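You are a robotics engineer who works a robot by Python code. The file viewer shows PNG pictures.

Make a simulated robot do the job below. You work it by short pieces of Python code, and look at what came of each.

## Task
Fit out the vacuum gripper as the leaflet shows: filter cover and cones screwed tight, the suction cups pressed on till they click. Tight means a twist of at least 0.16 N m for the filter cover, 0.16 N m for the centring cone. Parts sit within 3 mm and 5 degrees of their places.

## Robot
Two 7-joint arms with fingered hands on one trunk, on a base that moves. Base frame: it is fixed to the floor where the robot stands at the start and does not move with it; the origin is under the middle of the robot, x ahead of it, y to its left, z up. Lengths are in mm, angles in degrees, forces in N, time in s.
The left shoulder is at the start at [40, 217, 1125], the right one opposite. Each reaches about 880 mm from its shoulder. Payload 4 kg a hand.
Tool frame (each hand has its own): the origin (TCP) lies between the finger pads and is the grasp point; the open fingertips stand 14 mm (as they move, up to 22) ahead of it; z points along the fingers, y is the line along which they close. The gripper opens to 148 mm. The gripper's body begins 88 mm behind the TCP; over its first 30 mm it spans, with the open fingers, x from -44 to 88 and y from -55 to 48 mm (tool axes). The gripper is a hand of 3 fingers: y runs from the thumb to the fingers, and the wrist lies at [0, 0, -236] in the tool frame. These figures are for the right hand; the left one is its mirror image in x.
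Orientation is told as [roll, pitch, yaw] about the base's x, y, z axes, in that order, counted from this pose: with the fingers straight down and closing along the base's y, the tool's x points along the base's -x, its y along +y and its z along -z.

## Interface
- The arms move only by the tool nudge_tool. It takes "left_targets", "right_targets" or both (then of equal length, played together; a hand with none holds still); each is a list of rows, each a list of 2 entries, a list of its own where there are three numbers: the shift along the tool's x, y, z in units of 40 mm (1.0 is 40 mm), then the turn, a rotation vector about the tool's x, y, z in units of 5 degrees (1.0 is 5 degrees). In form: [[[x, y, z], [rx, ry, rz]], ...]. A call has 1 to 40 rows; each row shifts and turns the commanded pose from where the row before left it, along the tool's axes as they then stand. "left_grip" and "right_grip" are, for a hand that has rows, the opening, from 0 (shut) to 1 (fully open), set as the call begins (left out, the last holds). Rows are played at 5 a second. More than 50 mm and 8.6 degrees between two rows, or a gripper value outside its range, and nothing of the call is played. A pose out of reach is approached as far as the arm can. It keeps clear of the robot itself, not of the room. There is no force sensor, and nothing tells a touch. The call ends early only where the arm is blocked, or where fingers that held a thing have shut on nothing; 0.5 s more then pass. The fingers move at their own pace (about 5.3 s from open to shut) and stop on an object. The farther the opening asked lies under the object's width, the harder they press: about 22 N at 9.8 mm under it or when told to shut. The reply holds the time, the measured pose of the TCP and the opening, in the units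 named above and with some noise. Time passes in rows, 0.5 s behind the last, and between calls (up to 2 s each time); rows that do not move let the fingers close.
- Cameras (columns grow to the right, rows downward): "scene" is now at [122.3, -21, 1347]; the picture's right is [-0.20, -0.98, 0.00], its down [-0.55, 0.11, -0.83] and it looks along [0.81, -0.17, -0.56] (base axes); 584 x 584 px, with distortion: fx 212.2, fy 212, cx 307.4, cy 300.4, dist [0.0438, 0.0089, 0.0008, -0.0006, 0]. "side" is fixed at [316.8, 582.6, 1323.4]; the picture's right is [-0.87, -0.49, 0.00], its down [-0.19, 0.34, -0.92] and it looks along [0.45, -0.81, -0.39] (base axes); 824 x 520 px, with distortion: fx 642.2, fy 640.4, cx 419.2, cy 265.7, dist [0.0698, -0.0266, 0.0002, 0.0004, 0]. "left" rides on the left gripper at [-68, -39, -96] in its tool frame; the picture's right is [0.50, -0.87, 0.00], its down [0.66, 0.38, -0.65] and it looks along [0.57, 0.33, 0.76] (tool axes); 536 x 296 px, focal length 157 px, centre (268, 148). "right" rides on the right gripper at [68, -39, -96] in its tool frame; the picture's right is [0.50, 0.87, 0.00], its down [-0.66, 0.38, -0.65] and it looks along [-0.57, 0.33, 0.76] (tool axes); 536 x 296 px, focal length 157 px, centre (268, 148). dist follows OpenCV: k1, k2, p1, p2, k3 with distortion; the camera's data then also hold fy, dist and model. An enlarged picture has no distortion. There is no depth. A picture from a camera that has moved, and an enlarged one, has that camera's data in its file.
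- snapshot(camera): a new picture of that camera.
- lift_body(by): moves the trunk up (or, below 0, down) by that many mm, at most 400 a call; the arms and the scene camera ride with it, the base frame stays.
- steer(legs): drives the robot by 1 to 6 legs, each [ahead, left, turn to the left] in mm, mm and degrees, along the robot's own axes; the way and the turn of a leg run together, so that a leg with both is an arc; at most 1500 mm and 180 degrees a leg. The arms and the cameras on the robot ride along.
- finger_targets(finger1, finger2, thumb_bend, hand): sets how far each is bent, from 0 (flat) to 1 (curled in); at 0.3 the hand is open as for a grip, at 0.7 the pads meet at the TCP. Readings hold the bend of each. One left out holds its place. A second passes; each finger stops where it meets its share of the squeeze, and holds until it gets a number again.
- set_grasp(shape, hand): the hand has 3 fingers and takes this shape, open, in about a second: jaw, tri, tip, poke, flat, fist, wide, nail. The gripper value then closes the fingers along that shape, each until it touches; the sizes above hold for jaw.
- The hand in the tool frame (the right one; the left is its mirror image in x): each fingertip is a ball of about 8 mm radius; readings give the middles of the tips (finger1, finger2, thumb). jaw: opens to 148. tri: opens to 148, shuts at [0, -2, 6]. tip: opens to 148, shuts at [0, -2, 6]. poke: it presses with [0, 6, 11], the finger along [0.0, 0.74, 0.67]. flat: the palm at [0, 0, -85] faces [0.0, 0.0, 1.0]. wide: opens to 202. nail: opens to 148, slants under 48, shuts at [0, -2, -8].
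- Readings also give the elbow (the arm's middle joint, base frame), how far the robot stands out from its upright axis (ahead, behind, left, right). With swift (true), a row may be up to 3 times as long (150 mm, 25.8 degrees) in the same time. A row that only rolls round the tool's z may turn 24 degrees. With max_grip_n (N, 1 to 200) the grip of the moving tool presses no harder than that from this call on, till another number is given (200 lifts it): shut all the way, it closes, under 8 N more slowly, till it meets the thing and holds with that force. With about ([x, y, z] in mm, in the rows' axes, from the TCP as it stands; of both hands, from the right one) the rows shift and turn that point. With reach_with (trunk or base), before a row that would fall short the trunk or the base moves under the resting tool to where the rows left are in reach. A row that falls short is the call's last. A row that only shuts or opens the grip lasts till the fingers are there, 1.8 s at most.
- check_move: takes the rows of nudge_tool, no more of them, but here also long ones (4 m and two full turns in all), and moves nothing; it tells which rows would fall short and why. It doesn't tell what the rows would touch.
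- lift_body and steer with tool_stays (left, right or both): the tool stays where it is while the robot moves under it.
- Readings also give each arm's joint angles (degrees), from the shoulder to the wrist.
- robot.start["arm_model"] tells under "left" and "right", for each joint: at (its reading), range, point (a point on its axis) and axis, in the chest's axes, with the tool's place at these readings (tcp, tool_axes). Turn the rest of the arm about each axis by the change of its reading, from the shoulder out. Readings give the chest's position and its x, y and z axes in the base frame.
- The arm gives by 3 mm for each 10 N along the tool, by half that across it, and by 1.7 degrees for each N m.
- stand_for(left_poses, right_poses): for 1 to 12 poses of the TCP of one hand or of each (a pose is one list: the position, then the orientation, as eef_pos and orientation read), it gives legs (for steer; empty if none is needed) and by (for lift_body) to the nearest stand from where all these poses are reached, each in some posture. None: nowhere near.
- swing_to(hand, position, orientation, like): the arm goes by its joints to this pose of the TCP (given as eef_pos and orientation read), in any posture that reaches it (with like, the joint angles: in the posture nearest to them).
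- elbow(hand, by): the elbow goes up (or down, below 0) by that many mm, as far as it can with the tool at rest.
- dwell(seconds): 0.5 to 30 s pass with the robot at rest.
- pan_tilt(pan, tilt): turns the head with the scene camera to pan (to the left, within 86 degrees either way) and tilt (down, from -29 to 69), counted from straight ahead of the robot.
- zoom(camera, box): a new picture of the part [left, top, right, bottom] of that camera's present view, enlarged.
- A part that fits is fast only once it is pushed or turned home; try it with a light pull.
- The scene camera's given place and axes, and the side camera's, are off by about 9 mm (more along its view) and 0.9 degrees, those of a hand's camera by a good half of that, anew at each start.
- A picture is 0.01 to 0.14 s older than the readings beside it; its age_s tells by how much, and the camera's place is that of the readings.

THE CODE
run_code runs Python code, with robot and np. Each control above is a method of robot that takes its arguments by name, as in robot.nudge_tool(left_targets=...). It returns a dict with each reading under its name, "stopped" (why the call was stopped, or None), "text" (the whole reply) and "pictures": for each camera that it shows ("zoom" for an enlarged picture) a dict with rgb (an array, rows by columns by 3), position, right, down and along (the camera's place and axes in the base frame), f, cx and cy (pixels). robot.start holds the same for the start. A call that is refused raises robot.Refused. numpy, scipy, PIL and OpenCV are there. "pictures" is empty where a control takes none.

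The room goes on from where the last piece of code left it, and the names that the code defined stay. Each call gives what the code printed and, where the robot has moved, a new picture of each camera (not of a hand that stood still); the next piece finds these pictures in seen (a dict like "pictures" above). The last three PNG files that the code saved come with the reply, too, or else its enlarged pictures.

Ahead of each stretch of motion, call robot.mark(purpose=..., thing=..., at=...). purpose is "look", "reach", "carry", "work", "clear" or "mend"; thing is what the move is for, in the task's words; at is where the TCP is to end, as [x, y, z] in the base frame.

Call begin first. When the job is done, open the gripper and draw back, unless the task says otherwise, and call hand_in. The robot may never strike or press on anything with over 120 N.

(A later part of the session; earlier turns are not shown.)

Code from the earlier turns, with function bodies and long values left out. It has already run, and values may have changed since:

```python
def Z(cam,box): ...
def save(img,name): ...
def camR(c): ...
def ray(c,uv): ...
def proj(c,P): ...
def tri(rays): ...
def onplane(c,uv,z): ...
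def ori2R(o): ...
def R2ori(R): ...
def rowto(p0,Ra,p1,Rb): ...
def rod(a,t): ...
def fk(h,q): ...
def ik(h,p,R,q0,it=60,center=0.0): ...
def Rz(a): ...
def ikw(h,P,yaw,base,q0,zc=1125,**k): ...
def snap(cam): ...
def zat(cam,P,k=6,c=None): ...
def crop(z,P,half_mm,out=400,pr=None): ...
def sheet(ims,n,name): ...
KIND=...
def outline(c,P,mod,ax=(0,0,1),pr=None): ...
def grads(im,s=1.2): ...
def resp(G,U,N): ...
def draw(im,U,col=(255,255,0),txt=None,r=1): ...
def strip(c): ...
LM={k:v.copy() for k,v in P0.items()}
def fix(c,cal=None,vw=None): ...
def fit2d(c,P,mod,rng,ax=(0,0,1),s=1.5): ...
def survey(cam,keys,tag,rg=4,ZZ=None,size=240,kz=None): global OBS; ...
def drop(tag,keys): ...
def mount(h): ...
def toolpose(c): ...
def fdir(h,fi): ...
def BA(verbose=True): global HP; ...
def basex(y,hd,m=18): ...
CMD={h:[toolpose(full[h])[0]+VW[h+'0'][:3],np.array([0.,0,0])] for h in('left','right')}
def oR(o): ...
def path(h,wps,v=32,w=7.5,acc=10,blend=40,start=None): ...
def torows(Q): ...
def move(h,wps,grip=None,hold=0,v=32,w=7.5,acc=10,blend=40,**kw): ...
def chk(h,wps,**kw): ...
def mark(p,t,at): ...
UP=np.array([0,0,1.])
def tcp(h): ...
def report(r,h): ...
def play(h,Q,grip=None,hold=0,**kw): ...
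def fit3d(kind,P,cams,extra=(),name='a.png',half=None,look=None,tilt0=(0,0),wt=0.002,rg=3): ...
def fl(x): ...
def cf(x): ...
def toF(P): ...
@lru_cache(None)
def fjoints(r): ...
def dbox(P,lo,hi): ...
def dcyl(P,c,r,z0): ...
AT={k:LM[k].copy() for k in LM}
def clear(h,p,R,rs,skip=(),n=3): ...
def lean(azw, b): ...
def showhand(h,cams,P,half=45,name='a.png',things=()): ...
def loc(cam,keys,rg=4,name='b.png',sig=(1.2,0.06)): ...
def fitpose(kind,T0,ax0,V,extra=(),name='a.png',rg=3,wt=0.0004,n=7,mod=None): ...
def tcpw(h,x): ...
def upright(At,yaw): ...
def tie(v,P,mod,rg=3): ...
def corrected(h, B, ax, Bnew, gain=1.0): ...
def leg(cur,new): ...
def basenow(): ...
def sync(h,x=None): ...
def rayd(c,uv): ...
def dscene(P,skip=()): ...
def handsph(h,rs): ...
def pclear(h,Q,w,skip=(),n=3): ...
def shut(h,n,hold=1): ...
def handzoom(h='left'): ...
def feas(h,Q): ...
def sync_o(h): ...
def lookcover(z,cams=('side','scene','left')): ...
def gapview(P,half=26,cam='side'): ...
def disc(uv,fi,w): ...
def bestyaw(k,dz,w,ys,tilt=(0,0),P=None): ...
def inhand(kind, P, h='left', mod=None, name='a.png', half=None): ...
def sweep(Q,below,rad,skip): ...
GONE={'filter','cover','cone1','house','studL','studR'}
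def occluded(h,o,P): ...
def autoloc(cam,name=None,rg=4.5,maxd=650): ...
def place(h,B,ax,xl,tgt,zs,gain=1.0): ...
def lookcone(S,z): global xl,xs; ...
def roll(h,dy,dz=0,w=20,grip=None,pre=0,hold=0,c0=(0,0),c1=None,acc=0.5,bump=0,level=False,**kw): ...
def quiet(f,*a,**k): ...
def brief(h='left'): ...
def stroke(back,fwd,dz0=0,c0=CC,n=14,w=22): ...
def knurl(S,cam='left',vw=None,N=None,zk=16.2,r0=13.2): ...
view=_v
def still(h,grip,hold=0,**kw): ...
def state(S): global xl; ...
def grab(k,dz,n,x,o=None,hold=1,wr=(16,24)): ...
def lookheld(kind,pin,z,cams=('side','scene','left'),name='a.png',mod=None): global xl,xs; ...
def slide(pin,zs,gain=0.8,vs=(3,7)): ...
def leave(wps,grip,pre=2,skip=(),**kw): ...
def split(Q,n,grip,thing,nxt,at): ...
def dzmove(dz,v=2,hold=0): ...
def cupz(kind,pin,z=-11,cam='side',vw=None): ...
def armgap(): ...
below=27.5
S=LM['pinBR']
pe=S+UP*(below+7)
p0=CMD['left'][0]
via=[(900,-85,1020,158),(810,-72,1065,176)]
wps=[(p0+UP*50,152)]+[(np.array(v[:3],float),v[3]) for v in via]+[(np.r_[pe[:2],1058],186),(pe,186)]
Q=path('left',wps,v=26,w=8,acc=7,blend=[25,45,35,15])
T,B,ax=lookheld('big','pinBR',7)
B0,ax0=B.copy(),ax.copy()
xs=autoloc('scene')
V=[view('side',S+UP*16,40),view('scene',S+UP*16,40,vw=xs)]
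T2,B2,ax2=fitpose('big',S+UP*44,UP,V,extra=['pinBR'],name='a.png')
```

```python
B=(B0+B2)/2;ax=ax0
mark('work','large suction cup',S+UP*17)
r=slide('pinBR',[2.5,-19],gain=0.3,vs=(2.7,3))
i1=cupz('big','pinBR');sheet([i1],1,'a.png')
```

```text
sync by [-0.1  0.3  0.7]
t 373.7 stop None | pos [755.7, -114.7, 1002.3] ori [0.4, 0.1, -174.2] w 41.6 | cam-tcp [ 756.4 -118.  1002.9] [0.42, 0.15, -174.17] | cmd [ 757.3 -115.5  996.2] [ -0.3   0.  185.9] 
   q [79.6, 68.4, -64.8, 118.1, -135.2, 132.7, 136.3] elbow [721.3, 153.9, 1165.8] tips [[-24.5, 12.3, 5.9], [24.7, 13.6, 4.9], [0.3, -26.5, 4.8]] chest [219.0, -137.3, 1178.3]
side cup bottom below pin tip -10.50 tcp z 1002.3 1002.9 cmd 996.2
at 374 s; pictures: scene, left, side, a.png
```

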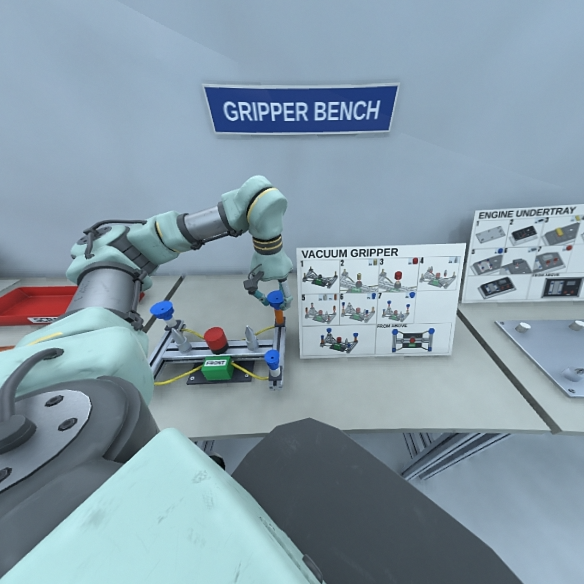

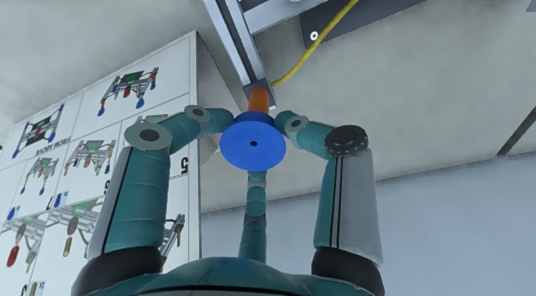

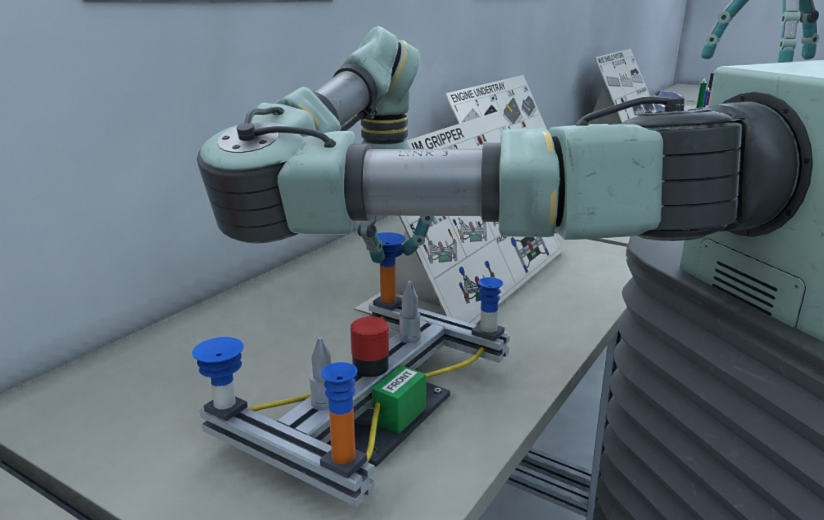

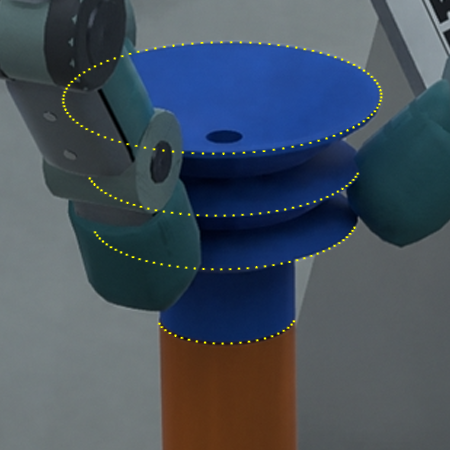

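```python
mark('work','large suction cup',S+UP*20)
dzmove(10.5,v=3);i2=cupz('big','pinBR');brief();sheet([i1,i2],2,'a.png')
```

```text
side cup bottom below pin tip -10.50 tcp z 1004.5 1004.7 cmd 1006.7
t 374.9 [ 758.  -116.7 1004.7] lag -0.16 w 41.3 J7 136.0 [[-25.0, 14.0, 5.2], [24.7, 13.6, 4.9], [0.3, -26.5, 4.8]] elbow [722.1, 154.7, 1163.8]
at 375 s; pictures: scene, side, a.png
```

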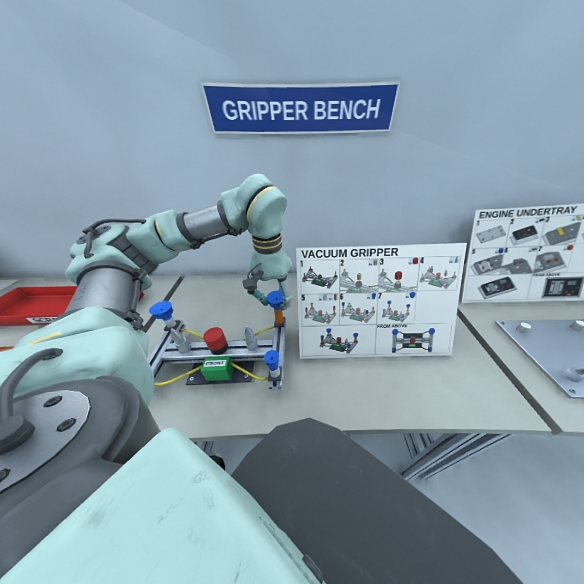

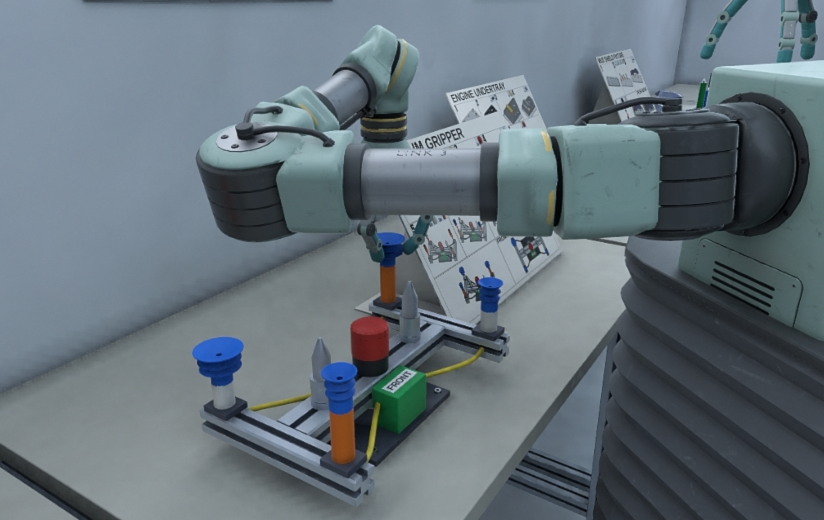

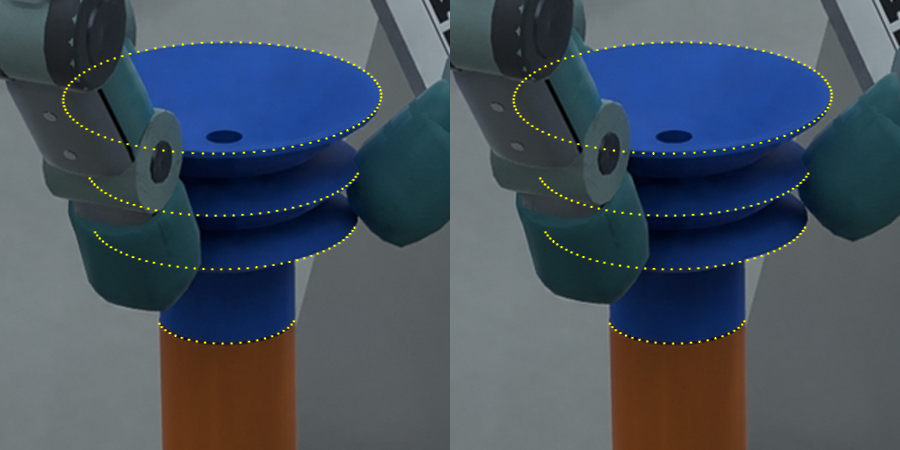

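```python
AT['bigR']=S+UP*27.5
p0=CMD['left'][0].copy();o0=CMD['left'][1].copy();print(p0,o0)
for wps,bl in [([(p0+UP*55,o0),(np.array([700,40,1150.]),172)],[15]),([(p0+UP*50,o0),(np.array([720,0,1130.]),178)],[15])]:
    Q=path('left',wps,v=26,w=8,acc=7,blend=bl)
    print(len(Q),pclear('left',Q,63,[],4),feas('left',Q))
```

```text
[ 757.3 -115.5 1006.7] [ -0.3   0.  185.9]
left hand would fall short: row 12, 13 (row 12: joint 1, 6 at its end (1 is at the shoulder); short by 10.0 mm and 1.0 degrees; another posture of the arm reaches the last pose; with reach_with the robot looks for a place from which the rows are in reach)
14 [(4.2, 'bigR', 11), (23.7, 'leaflet', 16), (27.5, 'pinBR', 11), (28.8, 'orB', 11)] False
12 [(4.2, 'bigR', 11), (23.7, 'leaflet', 16), (27.5, 'pinBR', 11), (28.8, 'orB', 11)] True
at 375 s; pictures: scene, side
```

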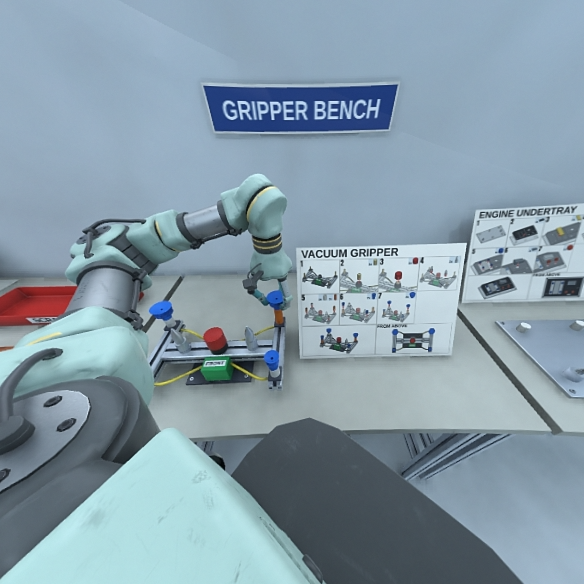

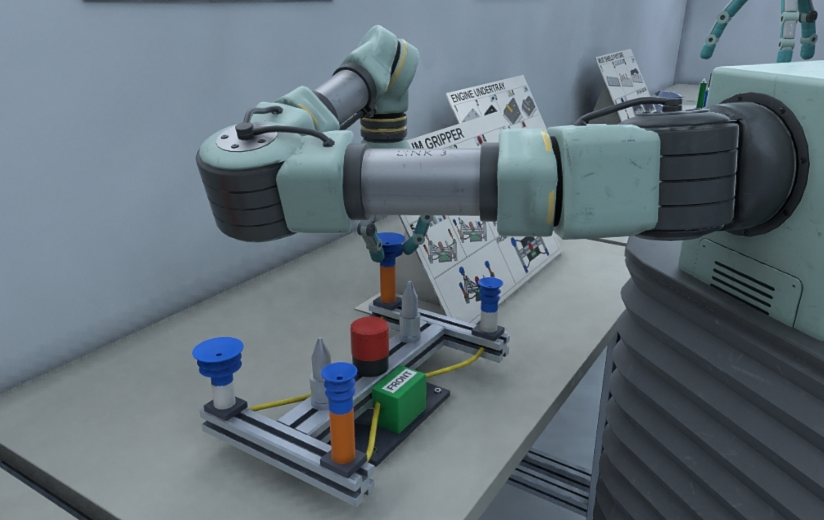

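```python
pend=np.array([720,0,1130.])
mark('clear','large suction cup',pend);quiet(still,'left',65)
Q=leave([(p0+np.array([0,-1,50.]),o0),(pend,178)],65,pre=0,v=26,w=8,acc=7,blend=[15])
r=play('left',Q)
ims=[cupz(kd,pn) for kd,pn in [('sm','pinFR'),('sm','pinFL'),('big','pinBL'),('big','pinBR')]]
sheet(ims,4,'a.png')
from PIL import Image
a=robot.zoom(camera='side',box=[170,215,530,515])['pictures']['zoom']['rgb'];Image.fromarray(a).save('b.png')
a=robot.zoom(camera='scene',box=[292,235,472,365])['pictures']['zoom']['rgb'];Image.fromarray(a).resize((a.shape[1]*2,a.shape[0]*2),Image.LANCZOS).save('c.png')
```

```text
12 [(5.2, 'bigR', 11), (22.9, 'leaflet', 16), (28.4, 'pinBR', 11), (29.5, 'orB', 11)]
t 378.7 stop None | pos [719.4, -1.6, 1129.0] ori [0.1, 0.0, 178.1] w 64.6 | cam-tcp [ 720.3   -2.  1128.8] [0.14, 0.13, 177.92] | cmd [ 720.    0. 1130.] [  0.   0. 178.] 
   q [126.2, 82.2, -89.7, 120.7, -138.2, 162.2, 100.0] elbow [664.4, 236.1, 1226.1] tips [[-35.2, 19.3, 6.3], [34.6, 19.2, 5.8], [-0.5, -39.9, 6.0]] chest [219.7, -136.8, 1178.8]
side cup bottom below pin tip -10.44 tcp z 1129.0 1128.8 cmd 1130.0
side cup bottom below pin tip -10.45 tcp z 1129.0 1128.8 cmd 1130.0
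side cup bottom below pin tip -10.50 tcp z 1129.0 1128.8 cmd 1130.0
side cup bottom below pin tip -10.46 tcp z 1129.0 1128.8 cmd 1130.0
at 379 s; pictures: scene, left, side, a.png, b.png, c.png
```

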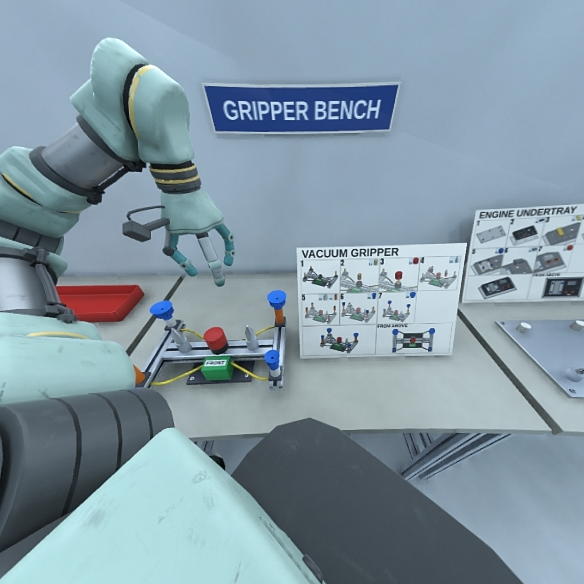

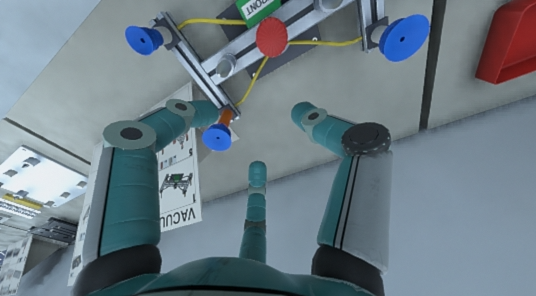

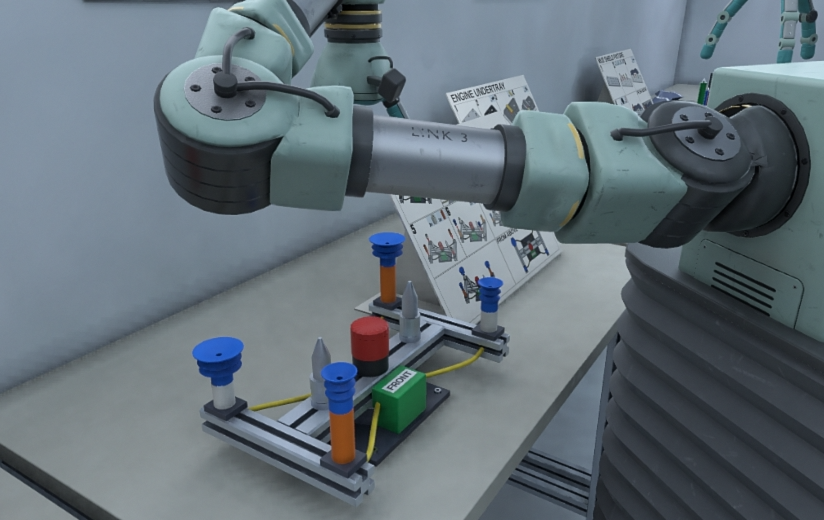

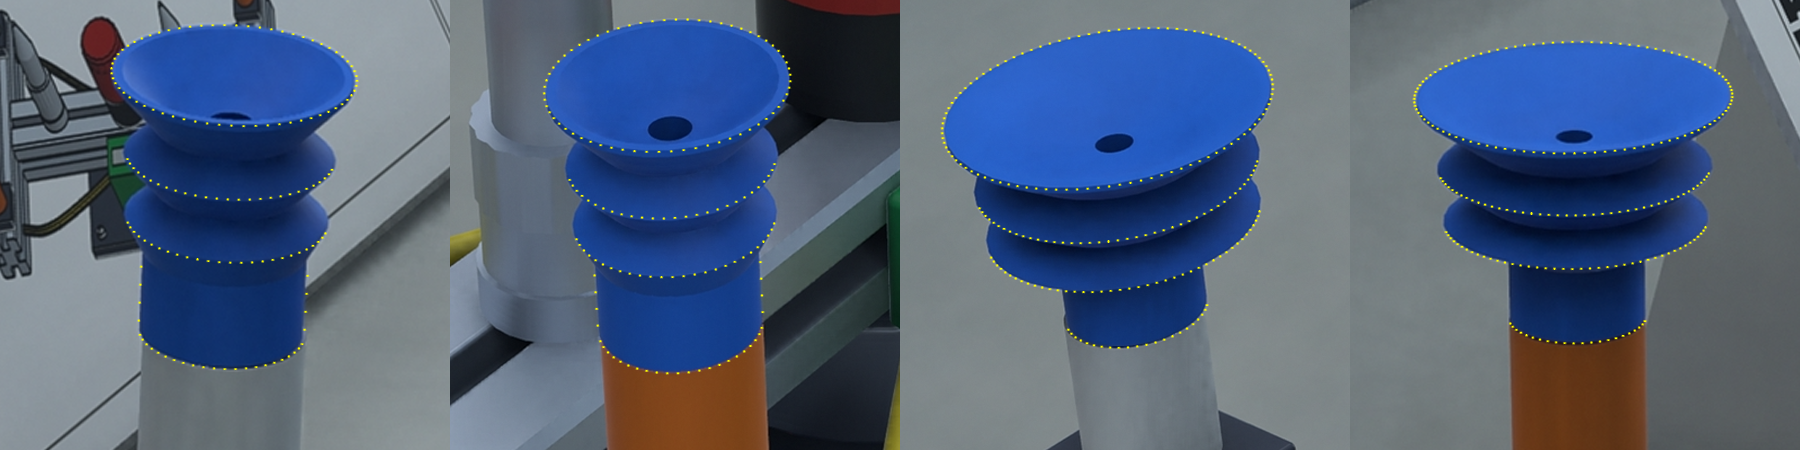

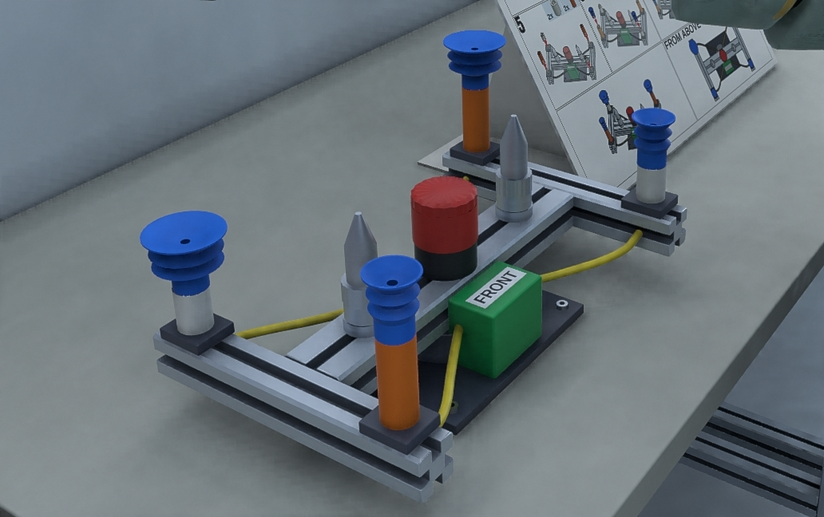

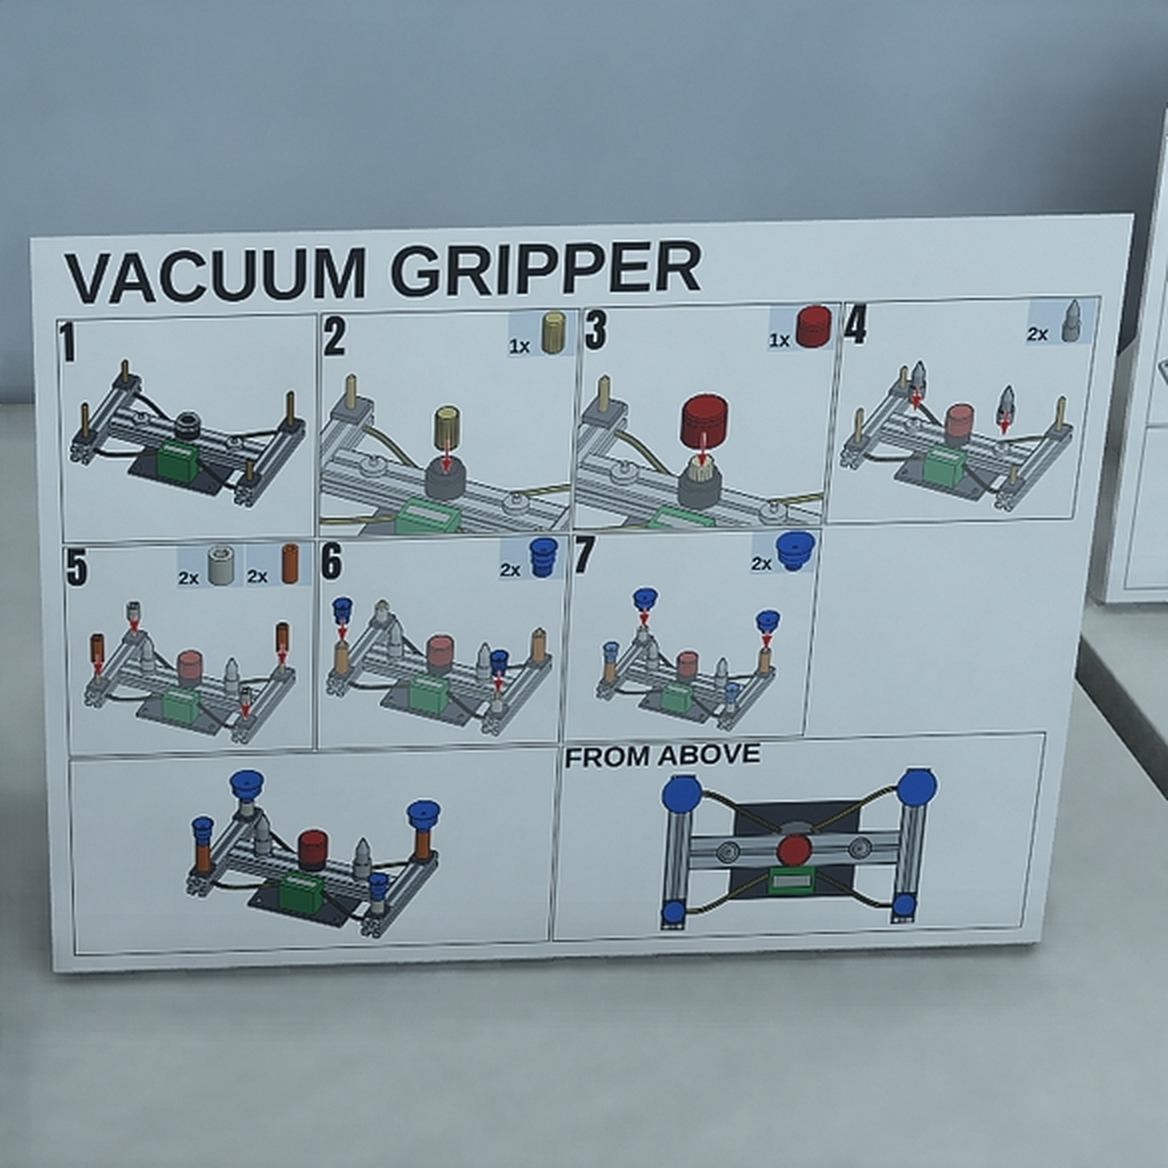

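Request:
hand_in()

```text
Handed in.
```

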